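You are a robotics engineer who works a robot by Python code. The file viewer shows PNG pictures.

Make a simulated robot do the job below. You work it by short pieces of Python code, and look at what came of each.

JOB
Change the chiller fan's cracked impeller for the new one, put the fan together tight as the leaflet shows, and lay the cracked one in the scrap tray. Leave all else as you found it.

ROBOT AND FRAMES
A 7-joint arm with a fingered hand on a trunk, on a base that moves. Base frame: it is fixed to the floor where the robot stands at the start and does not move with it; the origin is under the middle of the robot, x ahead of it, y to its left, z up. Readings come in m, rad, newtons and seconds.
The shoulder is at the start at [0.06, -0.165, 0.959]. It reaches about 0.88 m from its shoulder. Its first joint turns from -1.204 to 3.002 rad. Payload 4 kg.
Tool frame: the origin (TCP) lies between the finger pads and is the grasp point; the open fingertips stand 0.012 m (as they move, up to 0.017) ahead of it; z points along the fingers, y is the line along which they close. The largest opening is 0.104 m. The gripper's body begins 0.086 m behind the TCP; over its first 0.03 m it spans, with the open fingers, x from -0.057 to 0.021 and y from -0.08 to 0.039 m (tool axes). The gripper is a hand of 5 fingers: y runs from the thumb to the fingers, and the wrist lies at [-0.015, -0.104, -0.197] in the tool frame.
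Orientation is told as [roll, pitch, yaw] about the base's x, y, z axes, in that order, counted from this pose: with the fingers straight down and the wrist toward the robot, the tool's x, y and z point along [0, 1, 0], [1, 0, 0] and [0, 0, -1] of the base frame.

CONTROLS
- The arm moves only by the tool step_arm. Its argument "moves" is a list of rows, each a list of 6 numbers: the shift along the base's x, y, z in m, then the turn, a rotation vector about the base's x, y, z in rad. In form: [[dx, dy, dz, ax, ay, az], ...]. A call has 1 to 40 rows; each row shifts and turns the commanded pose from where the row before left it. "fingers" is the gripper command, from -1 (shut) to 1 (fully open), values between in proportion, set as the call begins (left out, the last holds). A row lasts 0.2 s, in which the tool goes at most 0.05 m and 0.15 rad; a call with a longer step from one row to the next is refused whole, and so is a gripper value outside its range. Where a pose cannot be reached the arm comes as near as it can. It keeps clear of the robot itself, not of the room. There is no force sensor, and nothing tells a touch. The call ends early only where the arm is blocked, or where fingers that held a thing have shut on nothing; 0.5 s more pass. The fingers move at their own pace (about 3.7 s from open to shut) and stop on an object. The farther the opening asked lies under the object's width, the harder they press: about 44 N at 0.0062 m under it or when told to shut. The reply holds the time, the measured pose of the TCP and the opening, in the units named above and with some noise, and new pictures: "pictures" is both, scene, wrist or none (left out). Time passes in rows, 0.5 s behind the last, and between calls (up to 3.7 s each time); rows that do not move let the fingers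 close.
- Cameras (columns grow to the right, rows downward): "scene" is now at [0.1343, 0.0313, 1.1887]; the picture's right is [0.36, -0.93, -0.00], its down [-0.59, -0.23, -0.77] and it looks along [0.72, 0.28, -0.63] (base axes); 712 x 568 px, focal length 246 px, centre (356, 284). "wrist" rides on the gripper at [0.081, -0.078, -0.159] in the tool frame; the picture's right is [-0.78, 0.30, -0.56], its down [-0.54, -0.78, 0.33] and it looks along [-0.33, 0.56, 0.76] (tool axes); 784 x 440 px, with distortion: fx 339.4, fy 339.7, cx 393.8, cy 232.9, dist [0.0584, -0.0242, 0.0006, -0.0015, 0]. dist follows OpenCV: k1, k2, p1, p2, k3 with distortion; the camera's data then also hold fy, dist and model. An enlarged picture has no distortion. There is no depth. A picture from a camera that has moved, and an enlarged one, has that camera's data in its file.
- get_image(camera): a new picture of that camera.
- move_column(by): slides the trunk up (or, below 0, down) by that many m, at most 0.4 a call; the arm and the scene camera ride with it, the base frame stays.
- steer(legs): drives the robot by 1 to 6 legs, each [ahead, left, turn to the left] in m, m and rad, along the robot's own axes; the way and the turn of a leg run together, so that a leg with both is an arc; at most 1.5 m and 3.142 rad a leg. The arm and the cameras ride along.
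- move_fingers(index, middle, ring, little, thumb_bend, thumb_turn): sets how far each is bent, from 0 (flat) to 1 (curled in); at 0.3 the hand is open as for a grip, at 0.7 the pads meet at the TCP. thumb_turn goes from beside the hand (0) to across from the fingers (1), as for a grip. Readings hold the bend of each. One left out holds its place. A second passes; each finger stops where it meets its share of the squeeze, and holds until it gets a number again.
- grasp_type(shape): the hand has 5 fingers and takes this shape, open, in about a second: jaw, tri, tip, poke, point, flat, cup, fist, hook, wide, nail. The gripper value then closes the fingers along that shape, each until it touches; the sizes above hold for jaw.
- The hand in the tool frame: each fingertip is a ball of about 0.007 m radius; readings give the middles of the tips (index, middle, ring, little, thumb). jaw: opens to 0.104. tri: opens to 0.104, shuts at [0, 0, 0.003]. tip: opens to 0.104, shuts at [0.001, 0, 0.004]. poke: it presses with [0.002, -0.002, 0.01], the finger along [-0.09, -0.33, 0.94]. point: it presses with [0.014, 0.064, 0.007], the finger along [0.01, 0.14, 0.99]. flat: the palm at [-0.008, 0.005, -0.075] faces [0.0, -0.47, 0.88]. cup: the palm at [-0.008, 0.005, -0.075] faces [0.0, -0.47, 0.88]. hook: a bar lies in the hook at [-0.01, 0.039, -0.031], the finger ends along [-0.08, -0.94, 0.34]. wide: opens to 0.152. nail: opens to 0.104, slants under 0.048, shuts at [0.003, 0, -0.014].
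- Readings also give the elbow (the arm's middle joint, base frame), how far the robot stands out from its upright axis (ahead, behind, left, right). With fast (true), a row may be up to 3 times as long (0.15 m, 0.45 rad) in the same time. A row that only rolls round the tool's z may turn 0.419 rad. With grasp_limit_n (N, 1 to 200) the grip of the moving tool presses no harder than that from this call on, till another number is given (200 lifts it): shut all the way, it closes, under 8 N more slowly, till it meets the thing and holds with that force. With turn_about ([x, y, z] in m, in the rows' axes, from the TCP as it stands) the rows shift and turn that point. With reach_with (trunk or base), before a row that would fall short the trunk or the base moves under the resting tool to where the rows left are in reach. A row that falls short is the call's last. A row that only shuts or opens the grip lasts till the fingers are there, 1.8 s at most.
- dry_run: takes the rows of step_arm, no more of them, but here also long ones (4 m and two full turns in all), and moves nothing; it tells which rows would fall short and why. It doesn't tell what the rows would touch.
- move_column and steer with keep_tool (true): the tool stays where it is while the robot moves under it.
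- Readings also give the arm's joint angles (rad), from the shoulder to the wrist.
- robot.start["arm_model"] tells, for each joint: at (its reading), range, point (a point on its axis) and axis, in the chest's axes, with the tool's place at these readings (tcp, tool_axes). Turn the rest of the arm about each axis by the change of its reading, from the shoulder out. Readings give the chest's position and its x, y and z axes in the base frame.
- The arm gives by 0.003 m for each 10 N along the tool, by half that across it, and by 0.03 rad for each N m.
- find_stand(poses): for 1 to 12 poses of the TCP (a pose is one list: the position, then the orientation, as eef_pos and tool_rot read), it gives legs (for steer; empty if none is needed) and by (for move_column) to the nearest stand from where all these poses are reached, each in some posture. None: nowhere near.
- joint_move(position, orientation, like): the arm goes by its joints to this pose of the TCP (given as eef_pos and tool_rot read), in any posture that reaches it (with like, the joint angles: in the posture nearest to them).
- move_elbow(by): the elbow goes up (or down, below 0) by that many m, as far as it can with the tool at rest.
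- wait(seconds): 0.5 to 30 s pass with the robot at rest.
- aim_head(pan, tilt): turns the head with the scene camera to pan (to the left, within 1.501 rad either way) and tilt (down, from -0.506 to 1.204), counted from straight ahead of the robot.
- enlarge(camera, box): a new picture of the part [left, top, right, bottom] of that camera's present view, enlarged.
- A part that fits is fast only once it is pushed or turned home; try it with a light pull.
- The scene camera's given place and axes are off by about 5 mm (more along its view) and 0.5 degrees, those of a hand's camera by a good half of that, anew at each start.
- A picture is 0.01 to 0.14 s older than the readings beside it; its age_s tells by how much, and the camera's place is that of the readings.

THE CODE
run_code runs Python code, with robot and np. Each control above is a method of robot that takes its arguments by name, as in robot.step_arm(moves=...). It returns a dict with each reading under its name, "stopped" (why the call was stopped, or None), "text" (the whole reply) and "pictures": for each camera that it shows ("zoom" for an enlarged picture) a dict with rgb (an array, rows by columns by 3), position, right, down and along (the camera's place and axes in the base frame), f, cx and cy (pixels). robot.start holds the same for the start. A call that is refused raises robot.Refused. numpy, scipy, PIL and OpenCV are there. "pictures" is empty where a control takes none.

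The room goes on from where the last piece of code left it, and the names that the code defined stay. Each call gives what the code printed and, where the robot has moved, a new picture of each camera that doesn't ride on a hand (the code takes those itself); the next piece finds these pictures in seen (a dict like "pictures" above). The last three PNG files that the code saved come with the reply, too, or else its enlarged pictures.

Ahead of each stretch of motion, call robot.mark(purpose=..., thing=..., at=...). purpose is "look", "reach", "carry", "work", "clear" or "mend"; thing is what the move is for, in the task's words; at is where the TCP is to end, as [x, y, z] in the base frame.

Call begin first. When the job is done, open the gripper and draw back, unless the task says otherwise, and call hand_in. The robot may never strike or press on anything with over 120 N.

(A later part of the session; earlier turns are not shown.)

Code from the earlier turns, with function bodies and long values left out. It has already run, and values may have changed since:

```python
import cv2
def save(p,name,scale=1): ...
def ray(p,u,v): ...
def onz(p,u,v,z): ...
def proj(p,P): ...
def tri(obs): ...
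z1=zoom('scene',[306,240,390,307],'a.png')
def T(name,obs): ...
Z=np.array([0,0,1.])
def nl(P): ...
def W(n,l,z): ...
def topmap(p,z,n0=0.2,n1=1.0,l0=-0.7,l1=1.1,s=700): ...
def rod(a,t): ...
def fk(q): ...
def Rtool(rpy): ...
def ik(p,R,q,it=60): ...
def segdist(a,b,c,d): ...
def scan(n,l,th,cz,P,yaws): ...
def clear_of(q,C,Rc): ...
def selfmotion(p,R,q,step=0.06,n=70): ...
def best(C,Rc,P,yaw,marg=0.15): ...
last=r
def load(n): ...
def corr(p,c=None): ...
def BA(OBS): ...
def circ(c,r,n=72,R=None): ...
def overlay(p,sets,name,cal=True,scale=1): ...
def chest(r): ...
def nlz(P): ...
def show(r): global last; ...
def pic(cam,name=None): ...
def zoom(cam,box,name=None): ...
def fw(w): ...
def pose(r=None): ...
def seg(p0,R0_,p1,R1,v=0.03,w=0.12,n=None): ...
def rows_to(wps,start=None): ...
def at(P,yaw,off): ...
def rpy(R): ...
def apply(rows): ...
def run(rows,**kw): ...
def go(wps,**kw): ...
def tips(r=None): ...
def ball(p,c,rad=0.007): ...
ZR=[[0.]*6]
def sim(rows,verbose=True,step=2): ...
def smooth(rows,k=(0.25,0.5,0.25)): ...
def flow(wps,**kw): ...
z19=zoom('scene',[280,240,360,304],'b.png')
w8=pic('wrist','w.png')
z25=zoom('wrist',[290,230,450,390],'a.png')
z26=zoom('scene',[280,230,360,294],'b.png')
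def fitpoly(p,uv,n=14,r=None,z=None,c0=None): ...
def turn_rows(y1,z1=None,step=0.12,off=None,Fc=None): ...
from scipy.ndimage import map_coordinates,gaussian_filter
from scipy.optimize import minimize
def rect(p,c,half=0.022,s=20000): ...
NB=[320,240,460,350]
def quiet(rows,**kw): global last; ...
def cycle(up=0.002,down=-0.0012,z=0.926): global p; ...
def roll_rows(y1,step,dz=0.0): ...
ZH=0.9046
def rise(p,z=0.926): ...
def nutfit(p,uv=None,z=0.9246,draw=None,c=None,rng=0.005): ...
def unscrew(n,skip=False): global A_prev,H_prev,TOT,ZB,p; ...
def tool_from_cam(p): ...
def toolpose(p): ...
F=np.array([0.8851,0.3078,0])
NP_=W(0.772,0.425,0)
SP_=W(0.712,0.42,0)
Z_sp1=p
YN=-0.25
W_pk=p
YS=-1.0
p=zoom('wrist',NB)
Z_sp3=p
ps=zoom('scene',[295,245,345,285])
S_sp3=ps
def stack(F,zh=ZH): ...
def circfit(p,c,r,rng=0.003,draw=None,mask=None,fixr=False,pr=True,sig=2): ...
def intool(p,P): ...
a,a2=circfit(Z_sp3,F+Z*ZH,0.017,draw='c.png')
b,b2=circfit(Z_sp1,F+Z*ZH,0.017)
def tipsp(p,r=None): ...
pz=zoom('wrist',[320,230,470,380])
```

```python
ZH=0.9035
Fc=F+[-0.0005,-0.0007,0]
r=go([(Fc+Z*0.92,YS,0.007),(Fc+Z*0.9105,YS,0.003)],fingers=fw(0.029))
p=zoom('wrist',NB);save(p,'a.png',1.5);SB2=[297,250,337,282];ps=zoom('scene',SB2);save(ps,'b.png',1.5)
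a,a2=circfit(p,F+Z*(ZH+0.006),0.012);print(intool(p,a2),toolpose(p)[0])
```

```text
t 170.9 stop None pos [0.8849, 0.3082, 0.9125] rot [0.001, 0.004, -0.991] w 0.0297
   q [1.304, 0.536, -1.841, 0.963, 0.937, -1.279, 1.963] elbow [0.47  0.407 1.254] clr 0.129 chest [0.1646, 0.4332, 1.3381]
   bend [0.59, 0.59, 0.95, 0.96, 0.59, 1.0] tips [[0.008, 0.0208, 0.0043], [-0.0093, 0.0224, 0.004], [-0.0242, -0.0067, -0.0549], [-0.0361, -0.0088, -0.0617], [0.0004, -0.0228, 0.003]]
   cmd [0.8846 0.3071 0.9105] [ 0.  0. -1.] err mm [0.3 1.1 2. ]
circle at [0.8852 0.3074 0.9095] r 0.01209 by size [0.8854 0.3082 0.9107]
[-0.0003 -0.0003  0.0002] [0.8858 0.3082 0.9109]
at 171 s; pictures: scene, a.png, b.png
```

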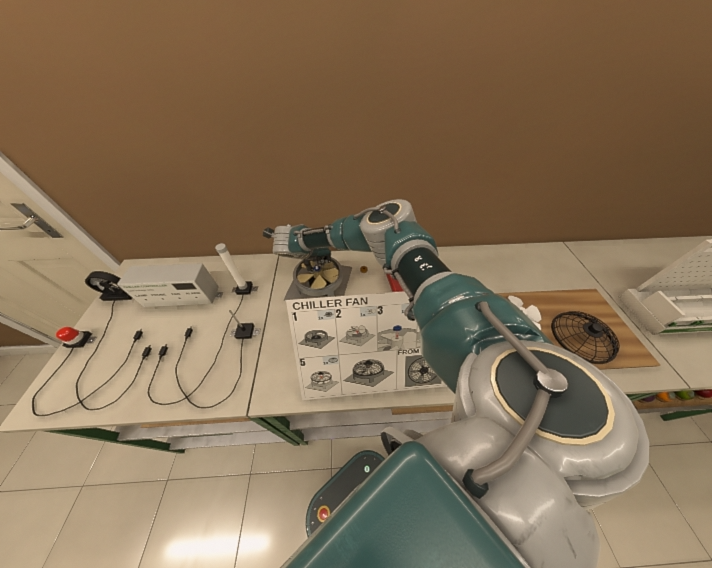

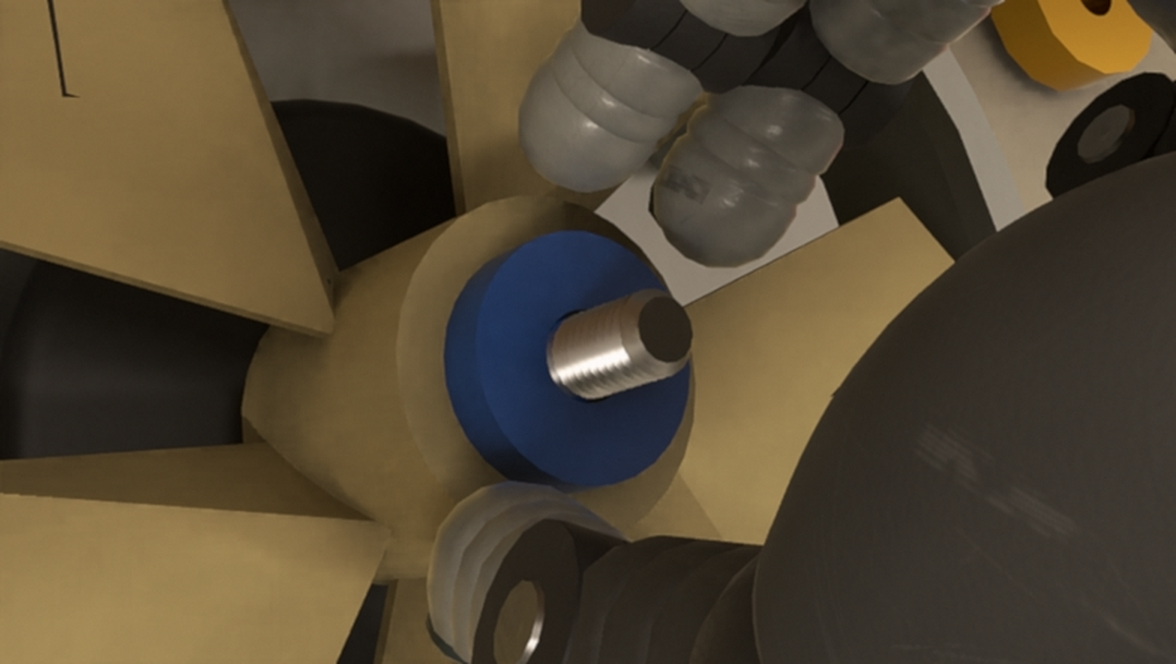

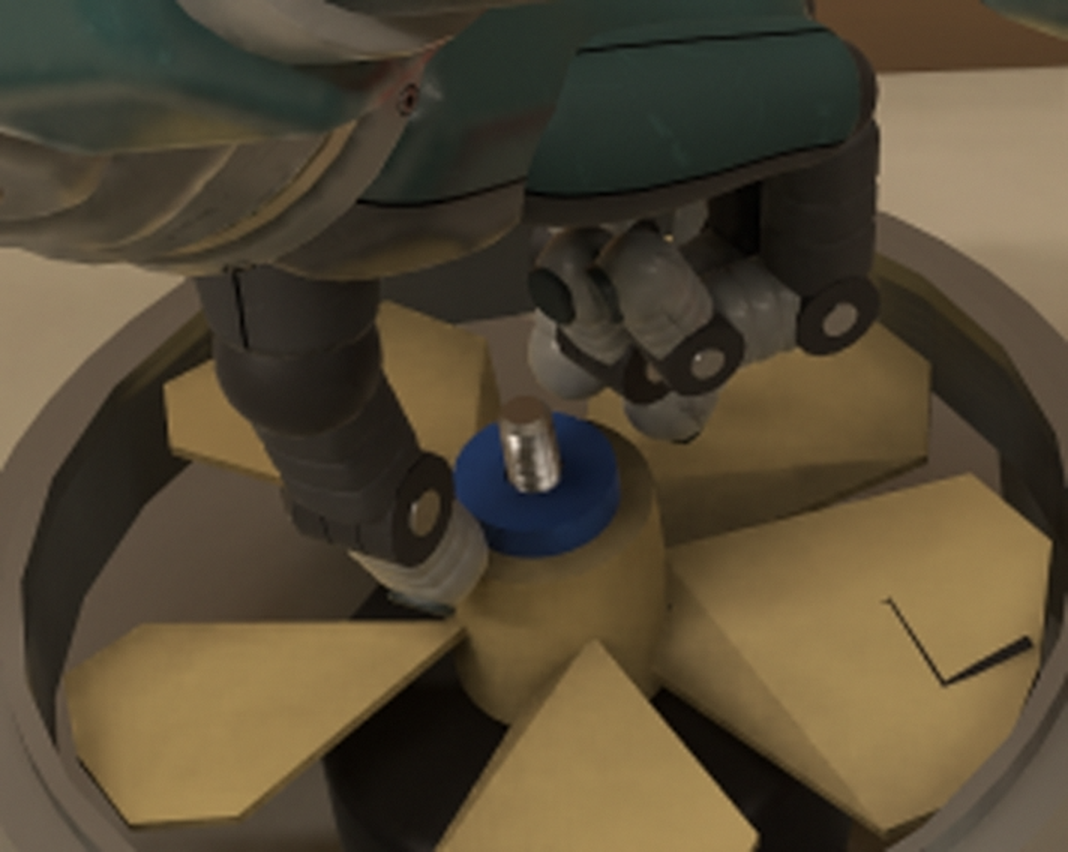

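```python
def T2(a,b,k=1.5):return tri([(corr(p),a[0]/k,a[1]/k),(corr(ps),b[0]/k,b[1]/k)])
tp_,e=T2((665,328),(525,409));print(tp_,e)
sp_,e=T2((583,358),(537,471));print('spacer top',sp_-tp_,e)
for nme,a,b in (('index',(585,128),(572,355)),('middle',(718,203),(668,400)),('thumb',(510,572),(437,560))):
    X,e=T2(a,b);print(nme,X-tp_,np.hypot(*(X-tp_)[:2]),e,intool(p,X))
```

```text
[0.8849 0.3073 0.9219] [0.00038219274937742963, 0.00038219274937738285]
spacer top [-0.0001  0.     -0.0135] [0.00020811930669733077, 0.00020811930669726396]
index [ 0.0185 -0.0119 -0.0114] 0.02199997672875596 [0.0003529479495166574, 0.0003529479495166485] [0.0079 0.0203 0.0003]
middle [ 0.0049 -0.0223 -0.0122] 0.02286704774632224 [0.000519886344469451, 0.0005198863444693906] [-0.0093  0.0216  0.0011]
thumb [-0.0117  0.0188 -0.0126] 0.022145508527590438 [0.0004236015205731488, 0.00042360152057312623] [-0.0006 -0.0219  0.0017]
at 171 s; pictures: none, as the robot has not moved
```

```python
r=run([[0,0,-0.0012,0,0,0]])
r=run(ZR*2,fingers=-1,grasp_limit_n=6)
p=zoom('wrist',NB);save(p,'a.png',1.5);ps=zoom('scene',SB2);save(ps,'b.png',1.5)
a,a2=circfit(p,F+Z*(ZH+0.006),0.012);print(intool(p,a2),toolpose(p)[0])
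```

```text
t 171.5 stop None pos [0.886, 0.3082, 0.9098] rot [0.001, 0.004, -0.991] w 0.0297
   q [1.302, 0.532, -1.841, 0.955, 0.937, -1.276, 1.962] elbow [0.468 0.409 1.252] clr 0.128 chest [0.1646, 0.4332, 1.3381]
   bend [0.59, 0.59, 0.95, 0.96, 0.59, 1.0] tips [[0.008, 0.0208, 0.0043], [-0.0093, 0.0224, 0.004], [-0.0242, -0.0067, -0.0549], [-0.0361, -0.0088, -0.0617], [0.0004, -0.0228, 0.003]]
   cmd [0.8846 0.3071 0.9093] [ 0.  0. -1.] err mm [1.4 1.1 0.5]
t 173.2 stop None pos [0.8857, 0.3085, 0.9103] rot [0.0, 0.004, -0.991] w 0.0163
   q [1.302, 0.532, -1.841, 0.955, 0.937, -1.278, 1.962] elbow [0.468 0.409 1.252] clr 0.128 chest [0.1642, 0.4334, 1.3381]
   bend [0.65, 0.62, 0.99, 1.0, 0.63, 1.0] tips [[0.0087, 0.0144, 0.0038], [-0.0093, 0.0178, 0.004], [-0.0258, -0.0069, -0.0613], [-0.0358, -0.0067, -0.0672], [0.0002, -0.017, 0.0024]]
   cmd [0.8846 0.3071 0.9093] [ 0.  0. -1.] err mm [1.1 1.4 1. ]
circle at [0.8856 0.3059 0.9095] r 0.01213 by size [0.8859 0.3071 0.9113]
[-0.0013 -0.      0.0002] [0.8869 0.3078 0.9115]
at 173 s; pictures: scene, a.png, b.png
```

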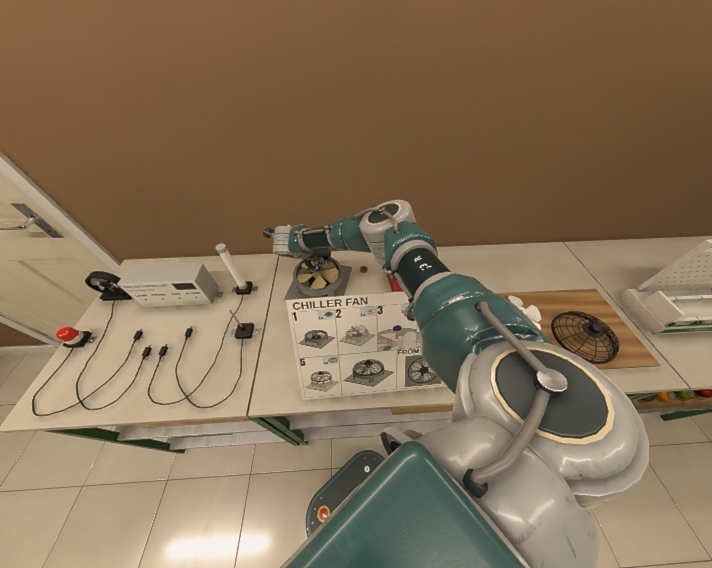

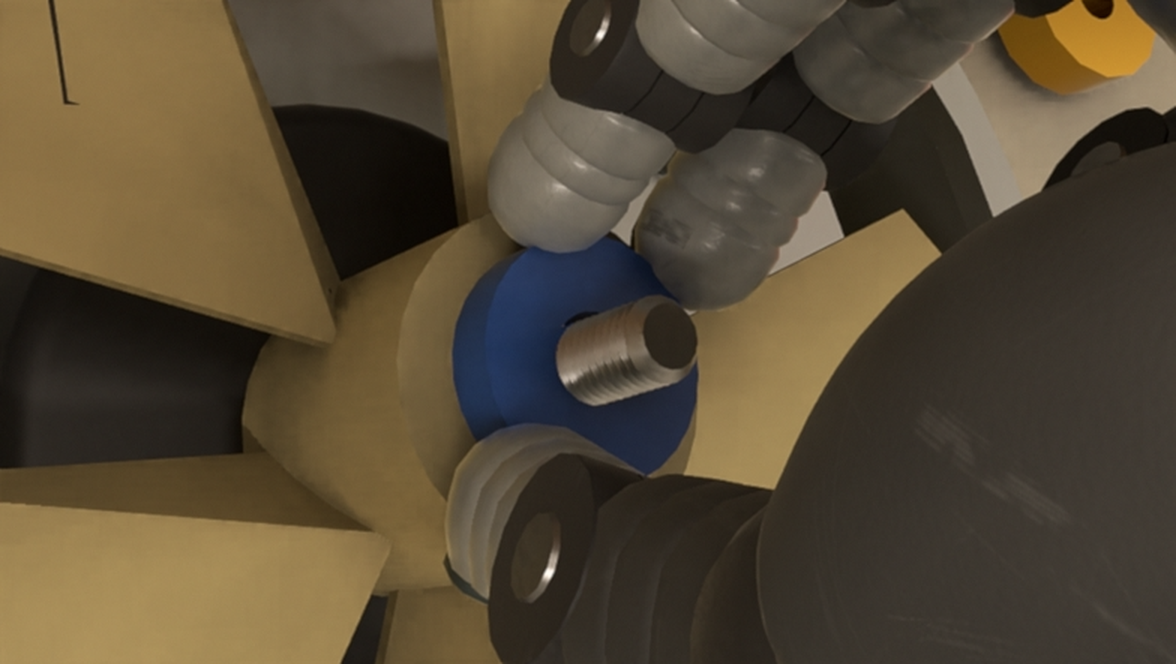

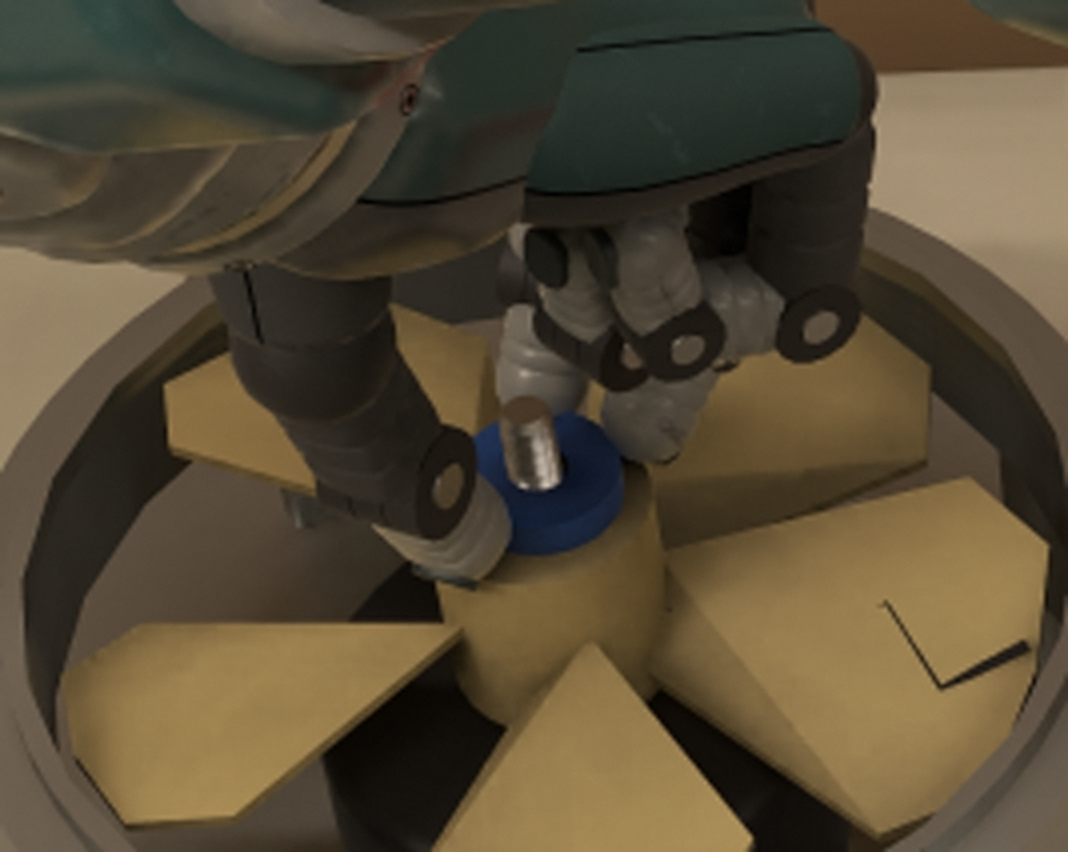

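```python
robot.mark(purpose='carry',thing='blue spacer',at=list(map(float,SP_+Z*0.833)))
r=run([[0,0,0.001,0,0,0]]*2+[[0,0,0.0017,0,0,0]]*3)
p=zoom('wrist',NB);save(p,'a.png',1.5);ps=zoom('scene',SB2);save(ps,'b.png',1.5)
a,a2=circfit(p,F+Z*(ZH+0.013),0.012);print(intool(p,a2),toolpose(p)[0])
```

```text
t 174.8 stop None pos [0.8852, 0.3086, 0.9177] rot [0.0, 0.004, -0.991] w 0.0133
   q [1.314, 0.545, -1.836, 0.979, 0.937, -1.292, 1.962] elbow [0.47  0.402 1.257] clr 0.133 chest [0.1644, 0.4337, 1.3381]
   bend [0.7, 0.68, 1.0, 1.0, 0.65, 1.0] tips [[0.0075, 0.0093, 0.0028], [-0.0091, 0.0125, 0.0021], [-0.0254, -0.0052, -0.0657], [-0.037, -0.0053, -0.0696], [0.0008, -0.01, 0.0025]]
   cmd [0.8846 0.3071 0.9164] [ 0.  0. -1.] err mm [0.6 1.5 1.3]
circle at [0.8872 0.3103 0.9165] r 0.01193 by size [0.8871 0.3097 0.9156]
[0.0021 0.0002 0.0024] [0.8852 0.3087 0.918 ]
at 175 s; pictures: scene, a.png, b.png
```

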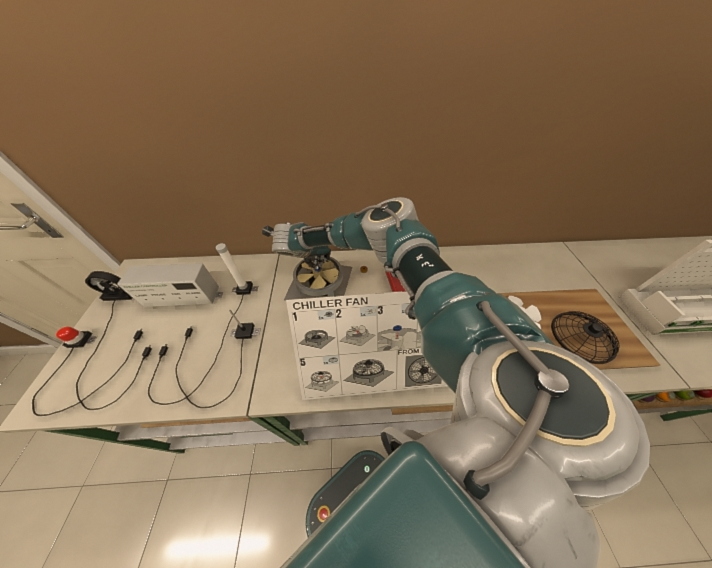

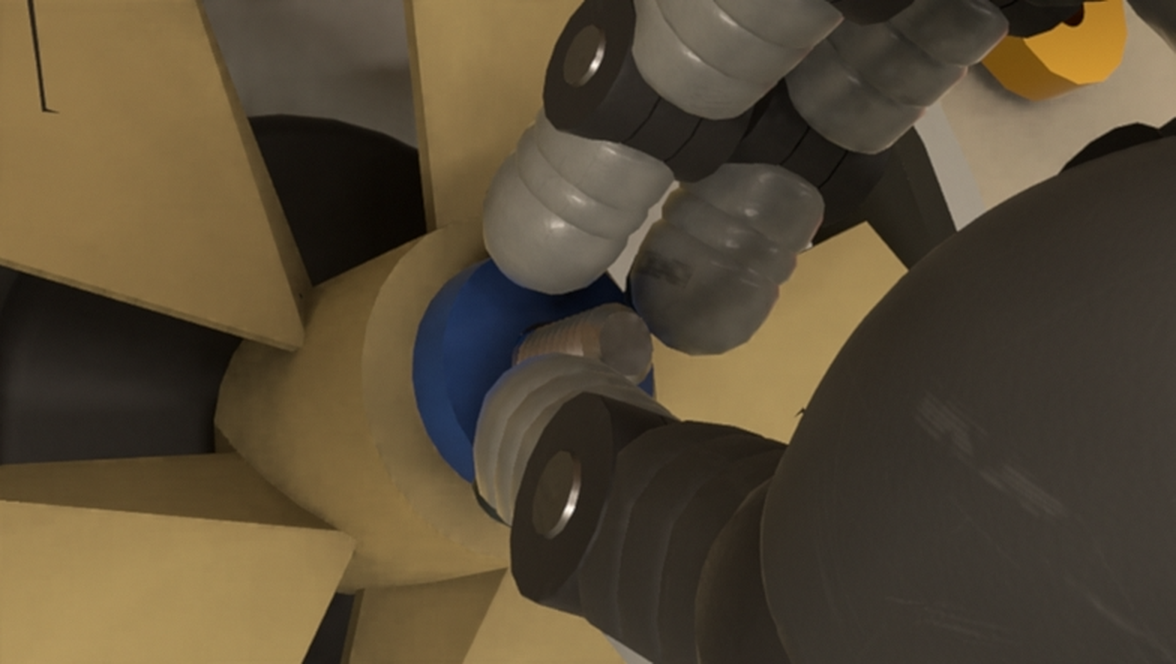

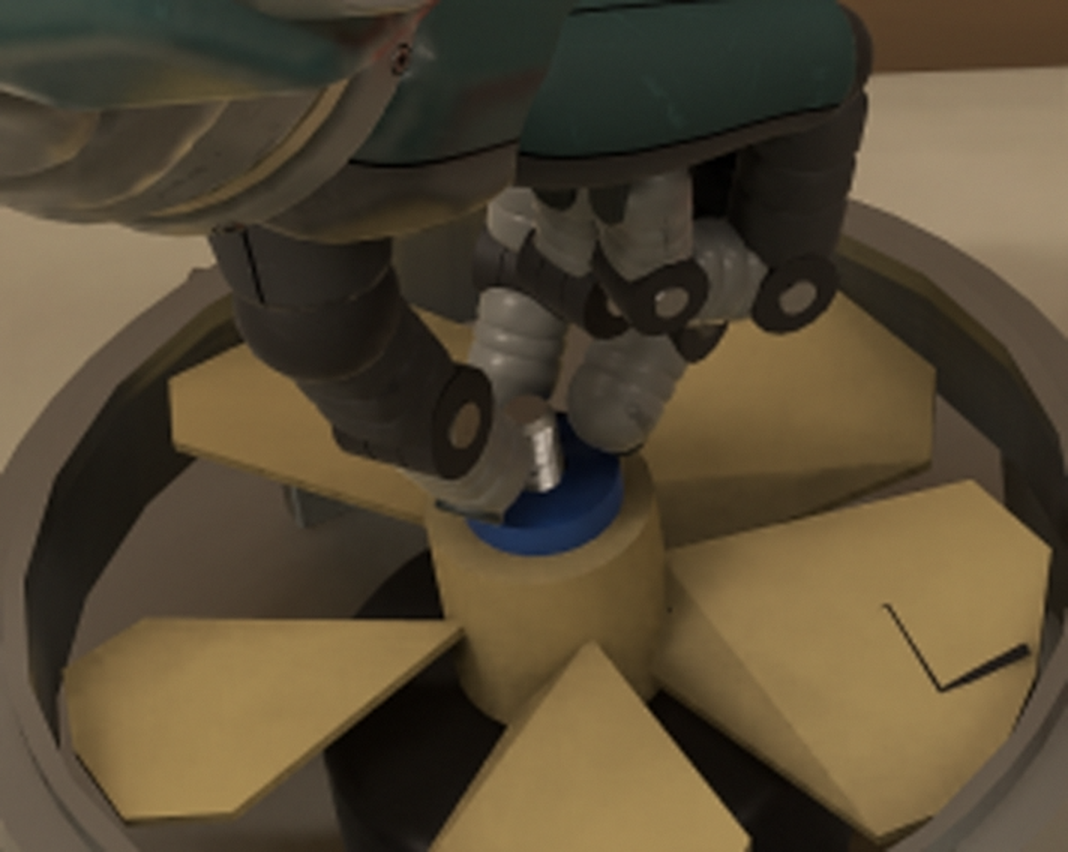

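```python
robot.mark(purpose='mend',thing='blue spacer',at=list(map(float,F+Z*0.908)))
r=run(ZR,fingers=fw(0.028),grasp_limit_n=10)
Fc=Fc+Rtool([0,0,YS])@[-0.0006,0,0]
r=go([(Fc+Z*0.9108,YS,0.003)])
r=run(ZR*2,fingers=-1,grasp_limit_n=5)
p=zoom('wrist',NB);save(p,'c.png',1)
r=run([[0,0,-0.0017,0,0,0]]*3)
p=zoom('wrist',NB);save(p,'a.png',1.5);ps=zoom('scene',SB2);save(ps,'b.png',1.5)
a,a2=circfit(p,F+Z*(ZH+0.006),0.012);print(intool(p,a2),toolpose(p)[0])
```

```text
t 176.4 stop None pos [0.8849, 0.3072, 0.9175] rot [0.001, 0.004, -0.991] w 0.0288
   q [1.314, 0.546, -1.836, 0.979, 0.937, -1.292, 1.962] elbow [0.468 0.404 1.255] clr 0.133 chest [0.1646, 0.4332, 1.3381]
   bend [0.59, 0.59, 0.95, 0.97, 0.58, 1.0] tips [[0.0092, 0.0211, 0.0041], [-0.009, 0.021, 0.0037], [-0.0248, -0.007, -0.0569], [-0.0356, -0.0091, -0.0619], [0.0003, -0.022, 0.0026]]
   cmd [0.8846 0.3071 0.9164] [ 0.  0. -1.] err mm [0.3 0.1 1.1]
t 177.2 stop None pos [0.885, 0.3071, 0.9116] rot [0.001, 0.004, -0.991] w 0.0292
   q [1.302, 0.543, -1.836, 0.972, 0.932, -1.283, 1.965] elbow [0.471 0.404 1.255] clr 0.129 chest [0.1646, 0.4332, 1.3381]
   bend [0.59, 0.59, 0.95, 0.96, 0.58, 1.0] tips [[0.0092, 0.0211, 0.0041], [-0.009, 0.021, 0.0037], [-0.0251, -0.0068, -0.0554], [-0.0356, -0.0091, -0.0619], [0.0003, -0.022, 0.0026]]
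   cmd [0.8841 0.3068 0.9108] [ 0.  0. -1.] err mm [0.9 0.3 0.8]
t 178.7 stop None pos [0.8838, 0.3073, 0.9134] rot [0.001, 0.004, -0.991] w 0.0149
   q [1.304, 0.543, -1.836, 0.972, 0.934, -1.283, 1.963] elbow [0.471 0.404 1.255] clr 0.130 chest [0.1642, 0.4332, 1.3381]
   bend [0.65, 0.66, 0.99, 1.0, 0.63, 1.0] tips [[0.0095, 0.014, 0.0032], [-0.0085, 0.0135, 0.0046], [-0.0253, -0.0068, -0.0611], [-0.0359, -0.0074, -0.067], [0.0004, -0.0171, 0.0034]]
   cmd [0.8841 0.3068 0.9108] [ 0.  0. -1.] err mm [-0.3  0.5  2.6]
t 179.8 stop None pos [0.8849, 0.3067, 0.9115] rot [0.003, 0.0, -0.994] w 0.0147
   q [1.297, 0.534, -1.831, 0.951, 0.932, -1.276, 1.958] elbow [0.469 0.406 1.252] clr 0.128 chest [0.1613, 0.4323, 1.339]
   bend [0.65, 0.66, 1.0, 1.0, 0.63, 1.0] tips [[0.0089, 0.0127, 0.0037], [-0.0076, 0.0135, 0.003], [-0.0254, -0.0039, -0.0633], [-0.0373, -0.0056, -0.069], [0.0004, -0.0171, 0.0034]]
   cmd [0.8841 0.3068 0.9057] [ 0.  0. -1.] err mm [ 0.8 -0.1  5.8]
circle at [0.8855 0.308  0.9095] r 0.01195 by size [0.8854 0.3076 0.9089]
[ 0.     -0.0004  0.0025] [0.8856 0.3072 0.9113]
at 180 s; pictures: scene, c.png, a.png, b.png
```

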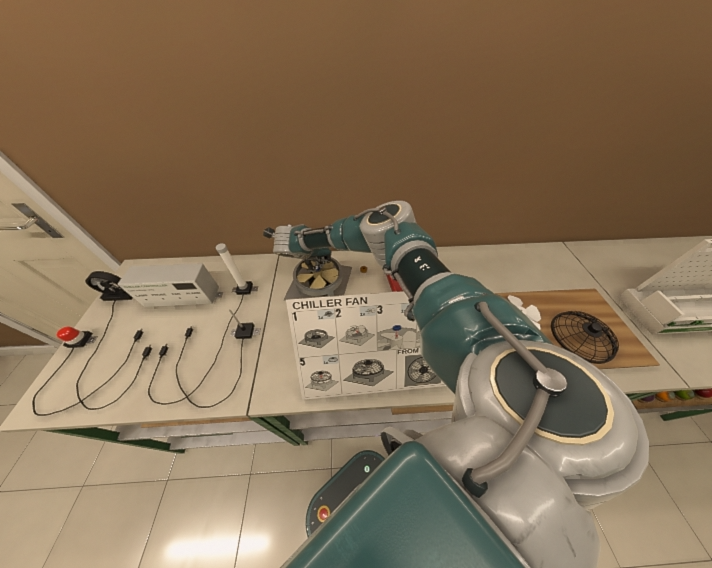

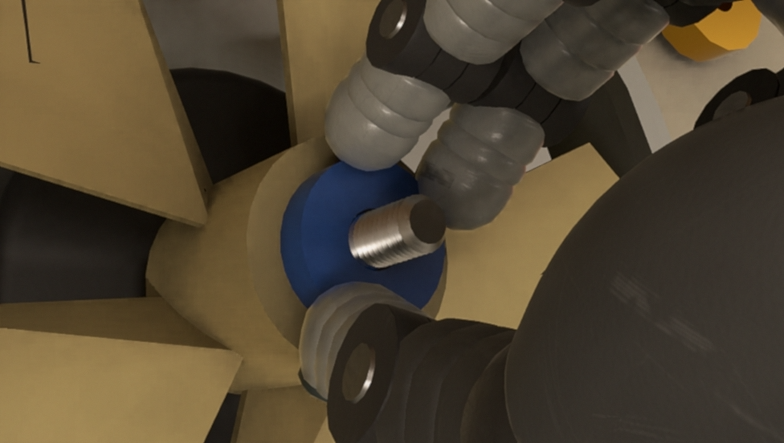

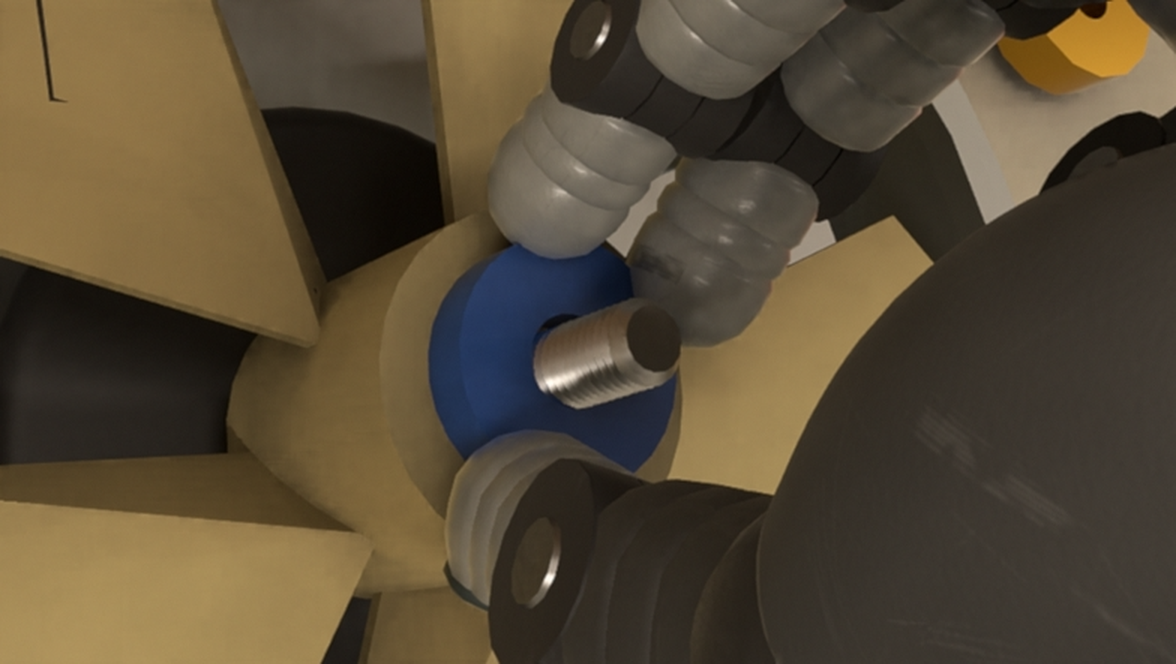

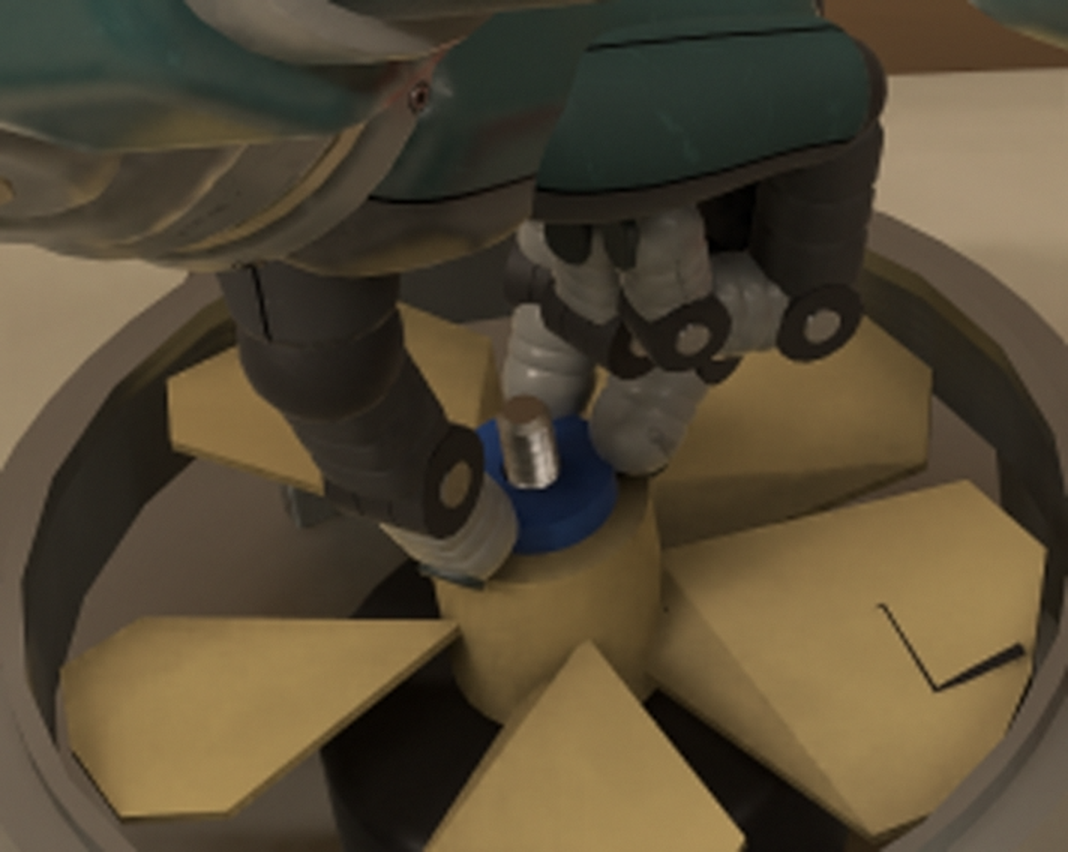

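```python
r=run([[0,0,0.0055,0,0,0]]*2)
p=zoom('wrist',NB);save(p,'a.png',1.5);ps=zoom('scene',SB2);save(ps,'b.png',1.5)
```

```text
t 180.6 stop None pos [0.8857, 0.3058, 0.9171] rot [0.001, 0.005, -0.991] w 0.0132
   q [1.328, 0.543, -1.868, 0.983, 0.958, -1.283, 1.97] elbow [0.472 0.405 1.26 ] clr 0.135 chest [0.1655, 0.4334, 1.339]
   bend [0.69, 0.67, 1.0, 1.0, 0.65, 1.0] tips [[0.0076, 0.0109, 0.0031], [-0.008, 0.0128, 0.0035], [-0.0254, -0.0051, -0.0644], [-0.0373, -0.0056, -0.069], [0.0017, -0.0117, 0.0023]]
   cmd [0.8841 0.3068 0.9167] [ 0.  0. -1.] err mm [ 1.6 -1.   0.4]
at 181 s; pictures: scene, a.png, b.png
```

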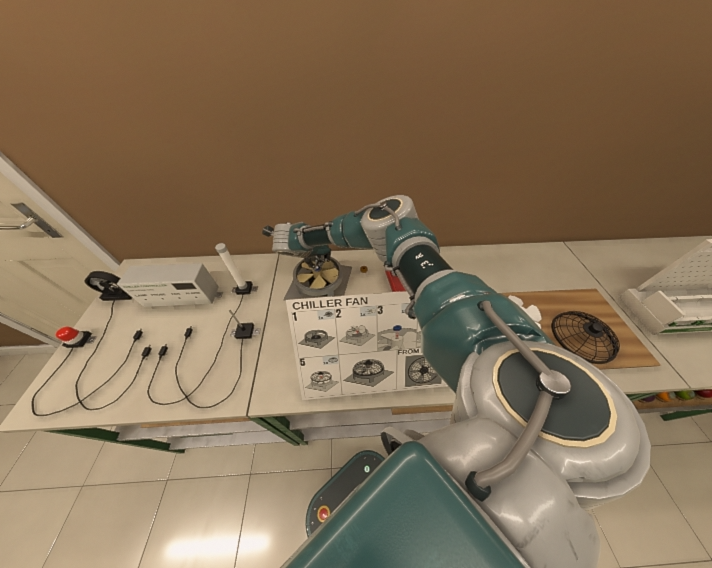

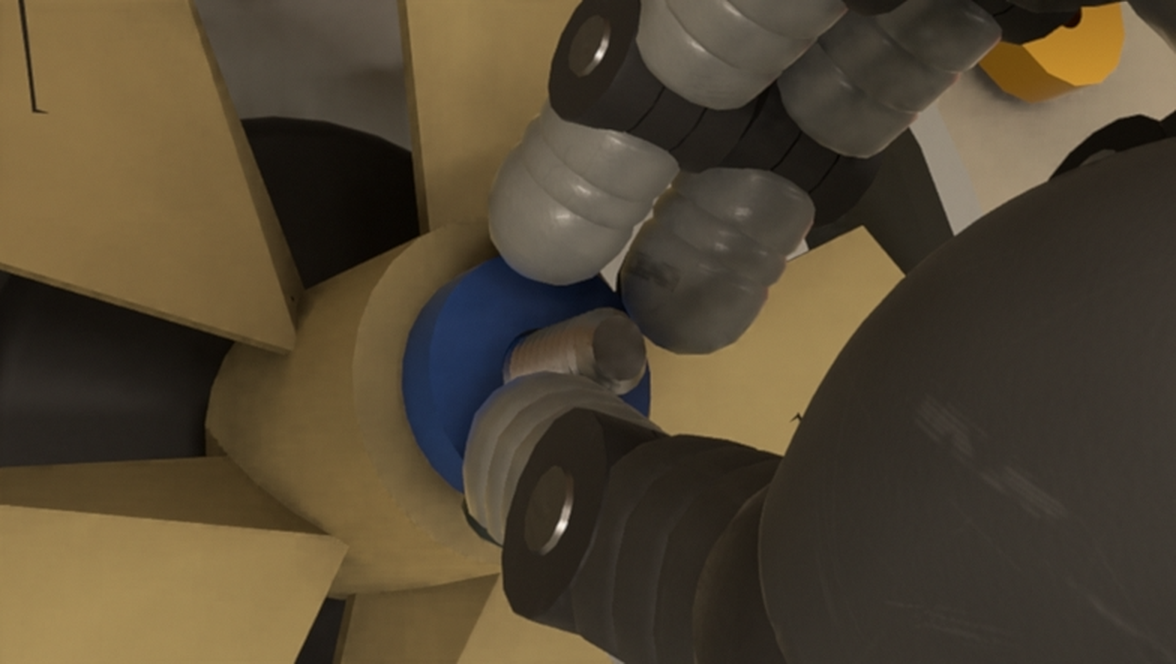

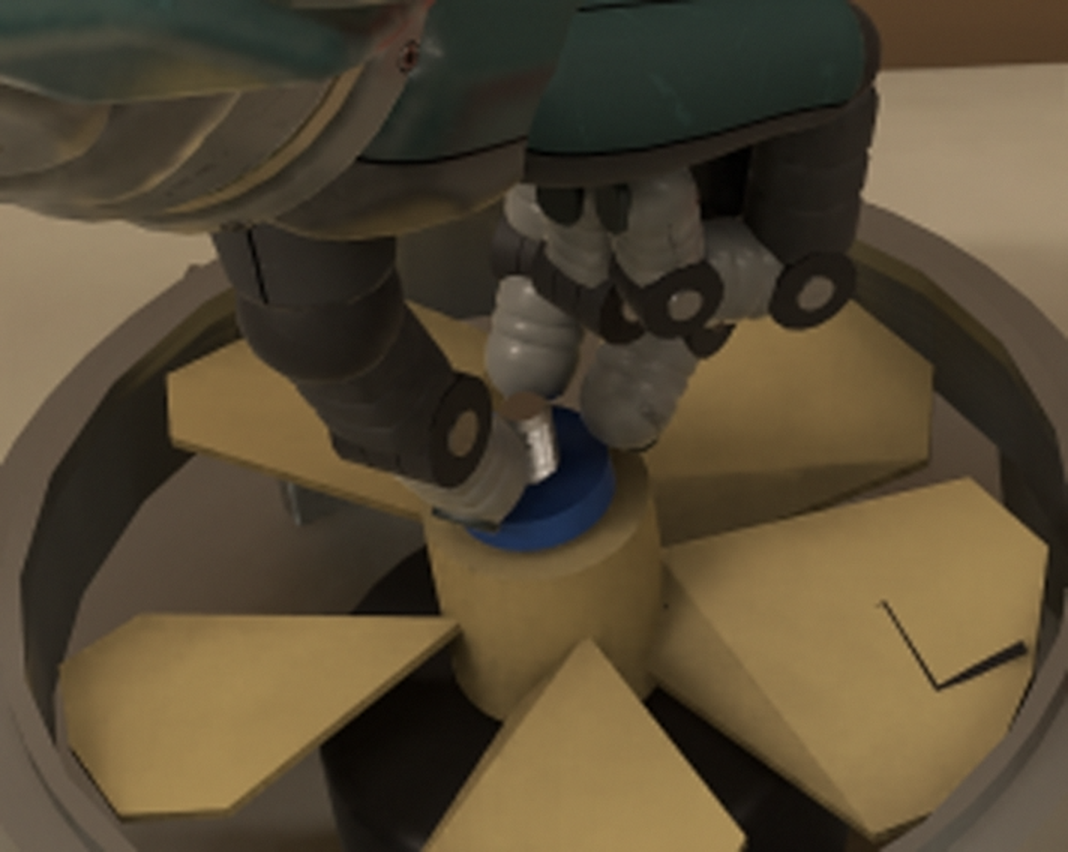

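```python
r=run(ZR+[[0,0,0.0075,0,0,0]]*3,fingers=fw(0.032),grasp_limit_n=10)
r=show(robot.grasp_type(shape='nail'))
r=run(ZR*5,fingers=fw(0.031))
p=zoom('wrist',[320,220,480,350]);save(p,'a.png',1.5);ps=zoom('scene',[292,240,342,280]);save(ps,'b.png',1.5)
```

```text
t 182.6 stop None pos [0.8835, 0.3081, 0.9398] rot [0.003, 0.005, -0.991] w 0.0318
   q [1.365, 0.574, -1.852, 1.042, 0.958, -1.326, 1.965] elbow [0.473 0.394 1.27 ] clr 0.150 chest [0.1655, 0.4334, 1.3391]
   bend [0.57, 0.58, 0.95, 0.96, 0.58, 1.0] tips [[0.0094, 0.0227, 0.0044], [-0.009, 0.0233, 0.0038], [-0.0254, -0.0073, -0.0557], [-0.0368, -0.0078, -0.0617], [0.0002, -0.0242, 0.0023]]
   cmd [0.8841 0.3068 0.9392] [ 0.  0. -1.] err mm [-0.6  1.3  0.6]
t 183.5 stop None pos [0.8839, 0.308, 0.9399] rot [0.003, 0.005, -0.991] w 0.0926
   q [1.365, 0.574, -1.852, 1.04, 0.96, -1.326, 1.963] elbow [0.473 0.394 1.27 ] clr 0.150 chest [0.1656, 0.4334, 1.3391]
   bend [0.31, 0.91, 0.95, 0.96, 0.34, 0.97] tips [[-0.0005, 0.0584, 0.0019], [-0.0089, -0.0046, -0.0437], [-0.0254, -0.0073, -0.0557], [-0.0368, -0.0078, -0.0617], [-0.0001, -0.0593, 0.0015]]
t 185.9 stop None pos [0.8839, 0.3079, 0.9398] rot [0.003, 0.005, -0.991] w 0.0318
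   q [1.365, 0.574, -1.852, 1.04, 0.96, -1.326, 1.963] elbow [0.473 0.394 1.27 ] clr 0.150 chest [0.1656, 0.4334, 1.3391]
   bend [0.7, 0.93, 0.95, 0.96, 0.5, 1.0] tips [[0.0017, 0.0222, -0.014], [-0.0088, -0.004, -0.0469], [-0.0252, -0.0067, -0.0551], [-0.0365, -0.0084, -0.0613], [0.002, -0.0242, -0.0145]]
   cmd [0.8841 0.3068 0.9392] [ 0.  0. -1.] err mm [-0.2  1.1  0.6]
at 186 s; pictures: scene, a.png, b.png
```

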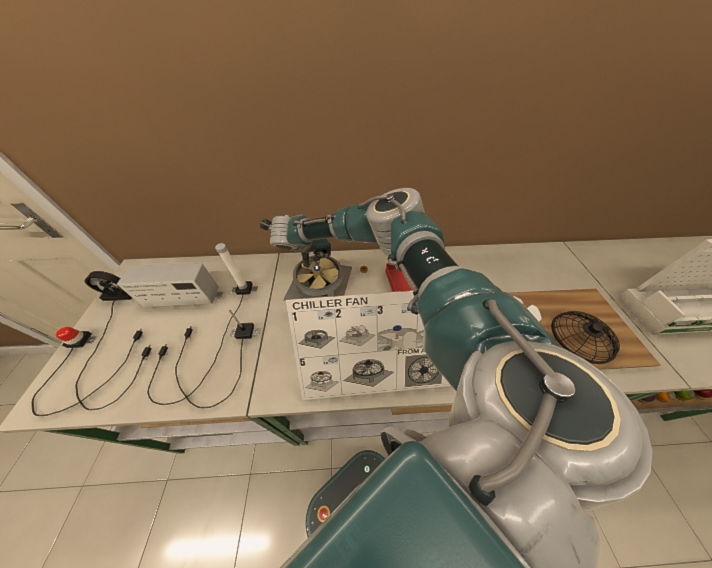

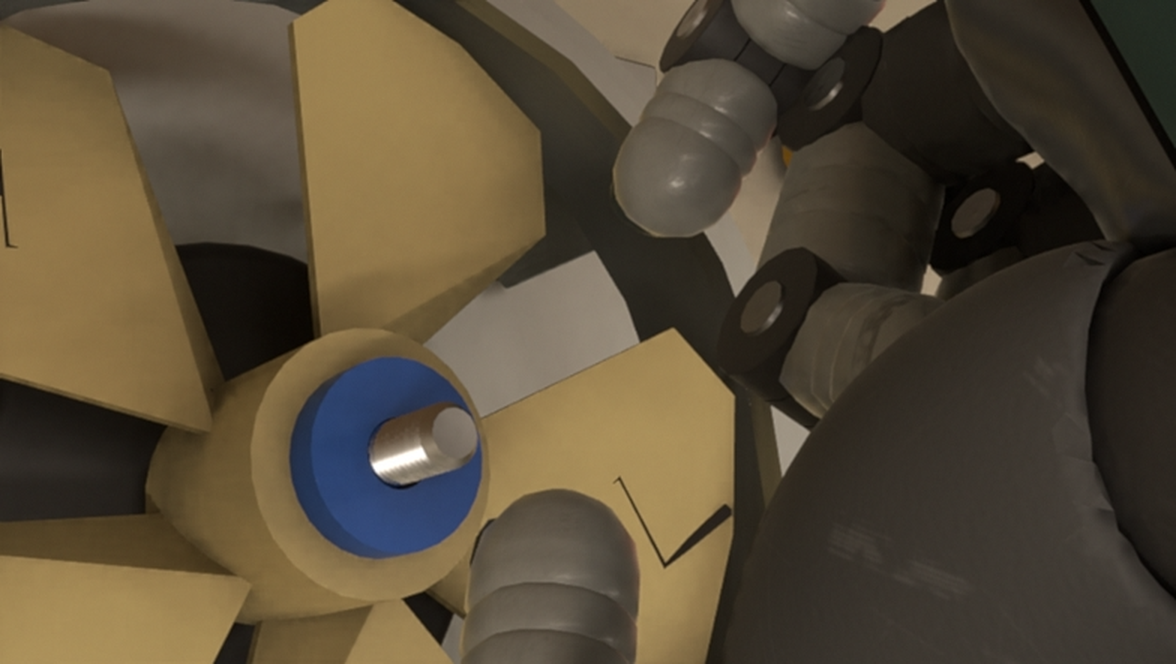

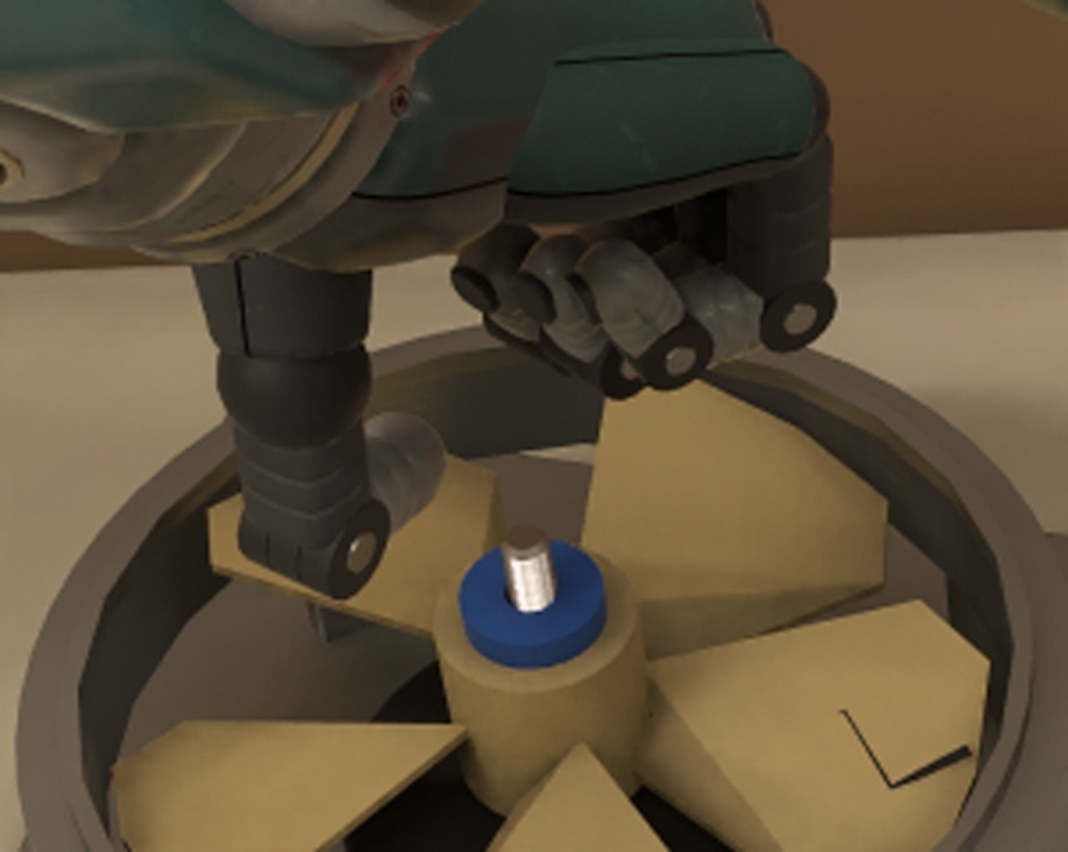

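```python
def hubtool(p,z=None,r=0.017,**k):
    a,a2=circfit(p,F+Z*(z or ZH),r,pr=False,**k);return intool(p,a),intool(p,a2)
print(hubtool(p),hubtool(p,ZH+0.006,0.012))
OFN=np.array([0.002,-0.001,0])
robot.mark(purpose='mend',thing='blue spacer',at=list(map(float,at(F+Z*0.893,YS,OFN))))
r=go([(at(Fc+Z*0.92,YS,OFN),YS,0.01),(at(Fc+Z*0.903,YS,OFN),YS,0.006)],fingers=fw(0.026))
NB2=[340,230,480,350]
p=zoom('wrist',NB2);save(p,'a.png',1.5);ps=zoom('scene',SB2);save(ps,'b.png',1.5)
print(hubtool(p),hubtool(p,ZH+0.006,0.012))
```

```text
(array([ 0.0008, -0.0016,  0.0351]), array([ 0.0004, -0.0012,  0.0361])) (array([ 0.0007, -0.0017,  0.0291]), array([-0.0002, -0.0008,  0.0312]))
t 187.3 stop None pos [0.8835, 0.3058, 0.9044] rot [0.001, 0.005, -0.991] w 0.0253
   q [1.293, 0.536, -1.845, 0.956, 0.935, -1.267, 1.969] elbow [0.468 0.405 1.25 ] clr 0.126 chest [0.1656, 0.4334, 1.3391]
   bend [0.71, 0.93, 0.95, 0.96, 0.5, 1.0] tips [[0.0019, 0.0203, -0.0141], [-0.0088, -0.004, -0.0469], [-0.024, -0.0066, -0.0556], [-0.0369, -0.0081, -0.0613], [0.0015, -0.0204, -0.0153]]
   cmd [0.883  0.3049 0.903 ] [ 0.  0. -1.] err mm [0.5 0.9 1.4]
(array([ 0.0023, -0.0019, -0.0002]), array([ 0.0025, -0.0021, -0.0006])) (array([ 0.0023, -0.0017, -0.0062]), array([ 0.0022, -0.0016, -0.006 ]))
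at 187 s; pictures: scene, a.png, b.png
```

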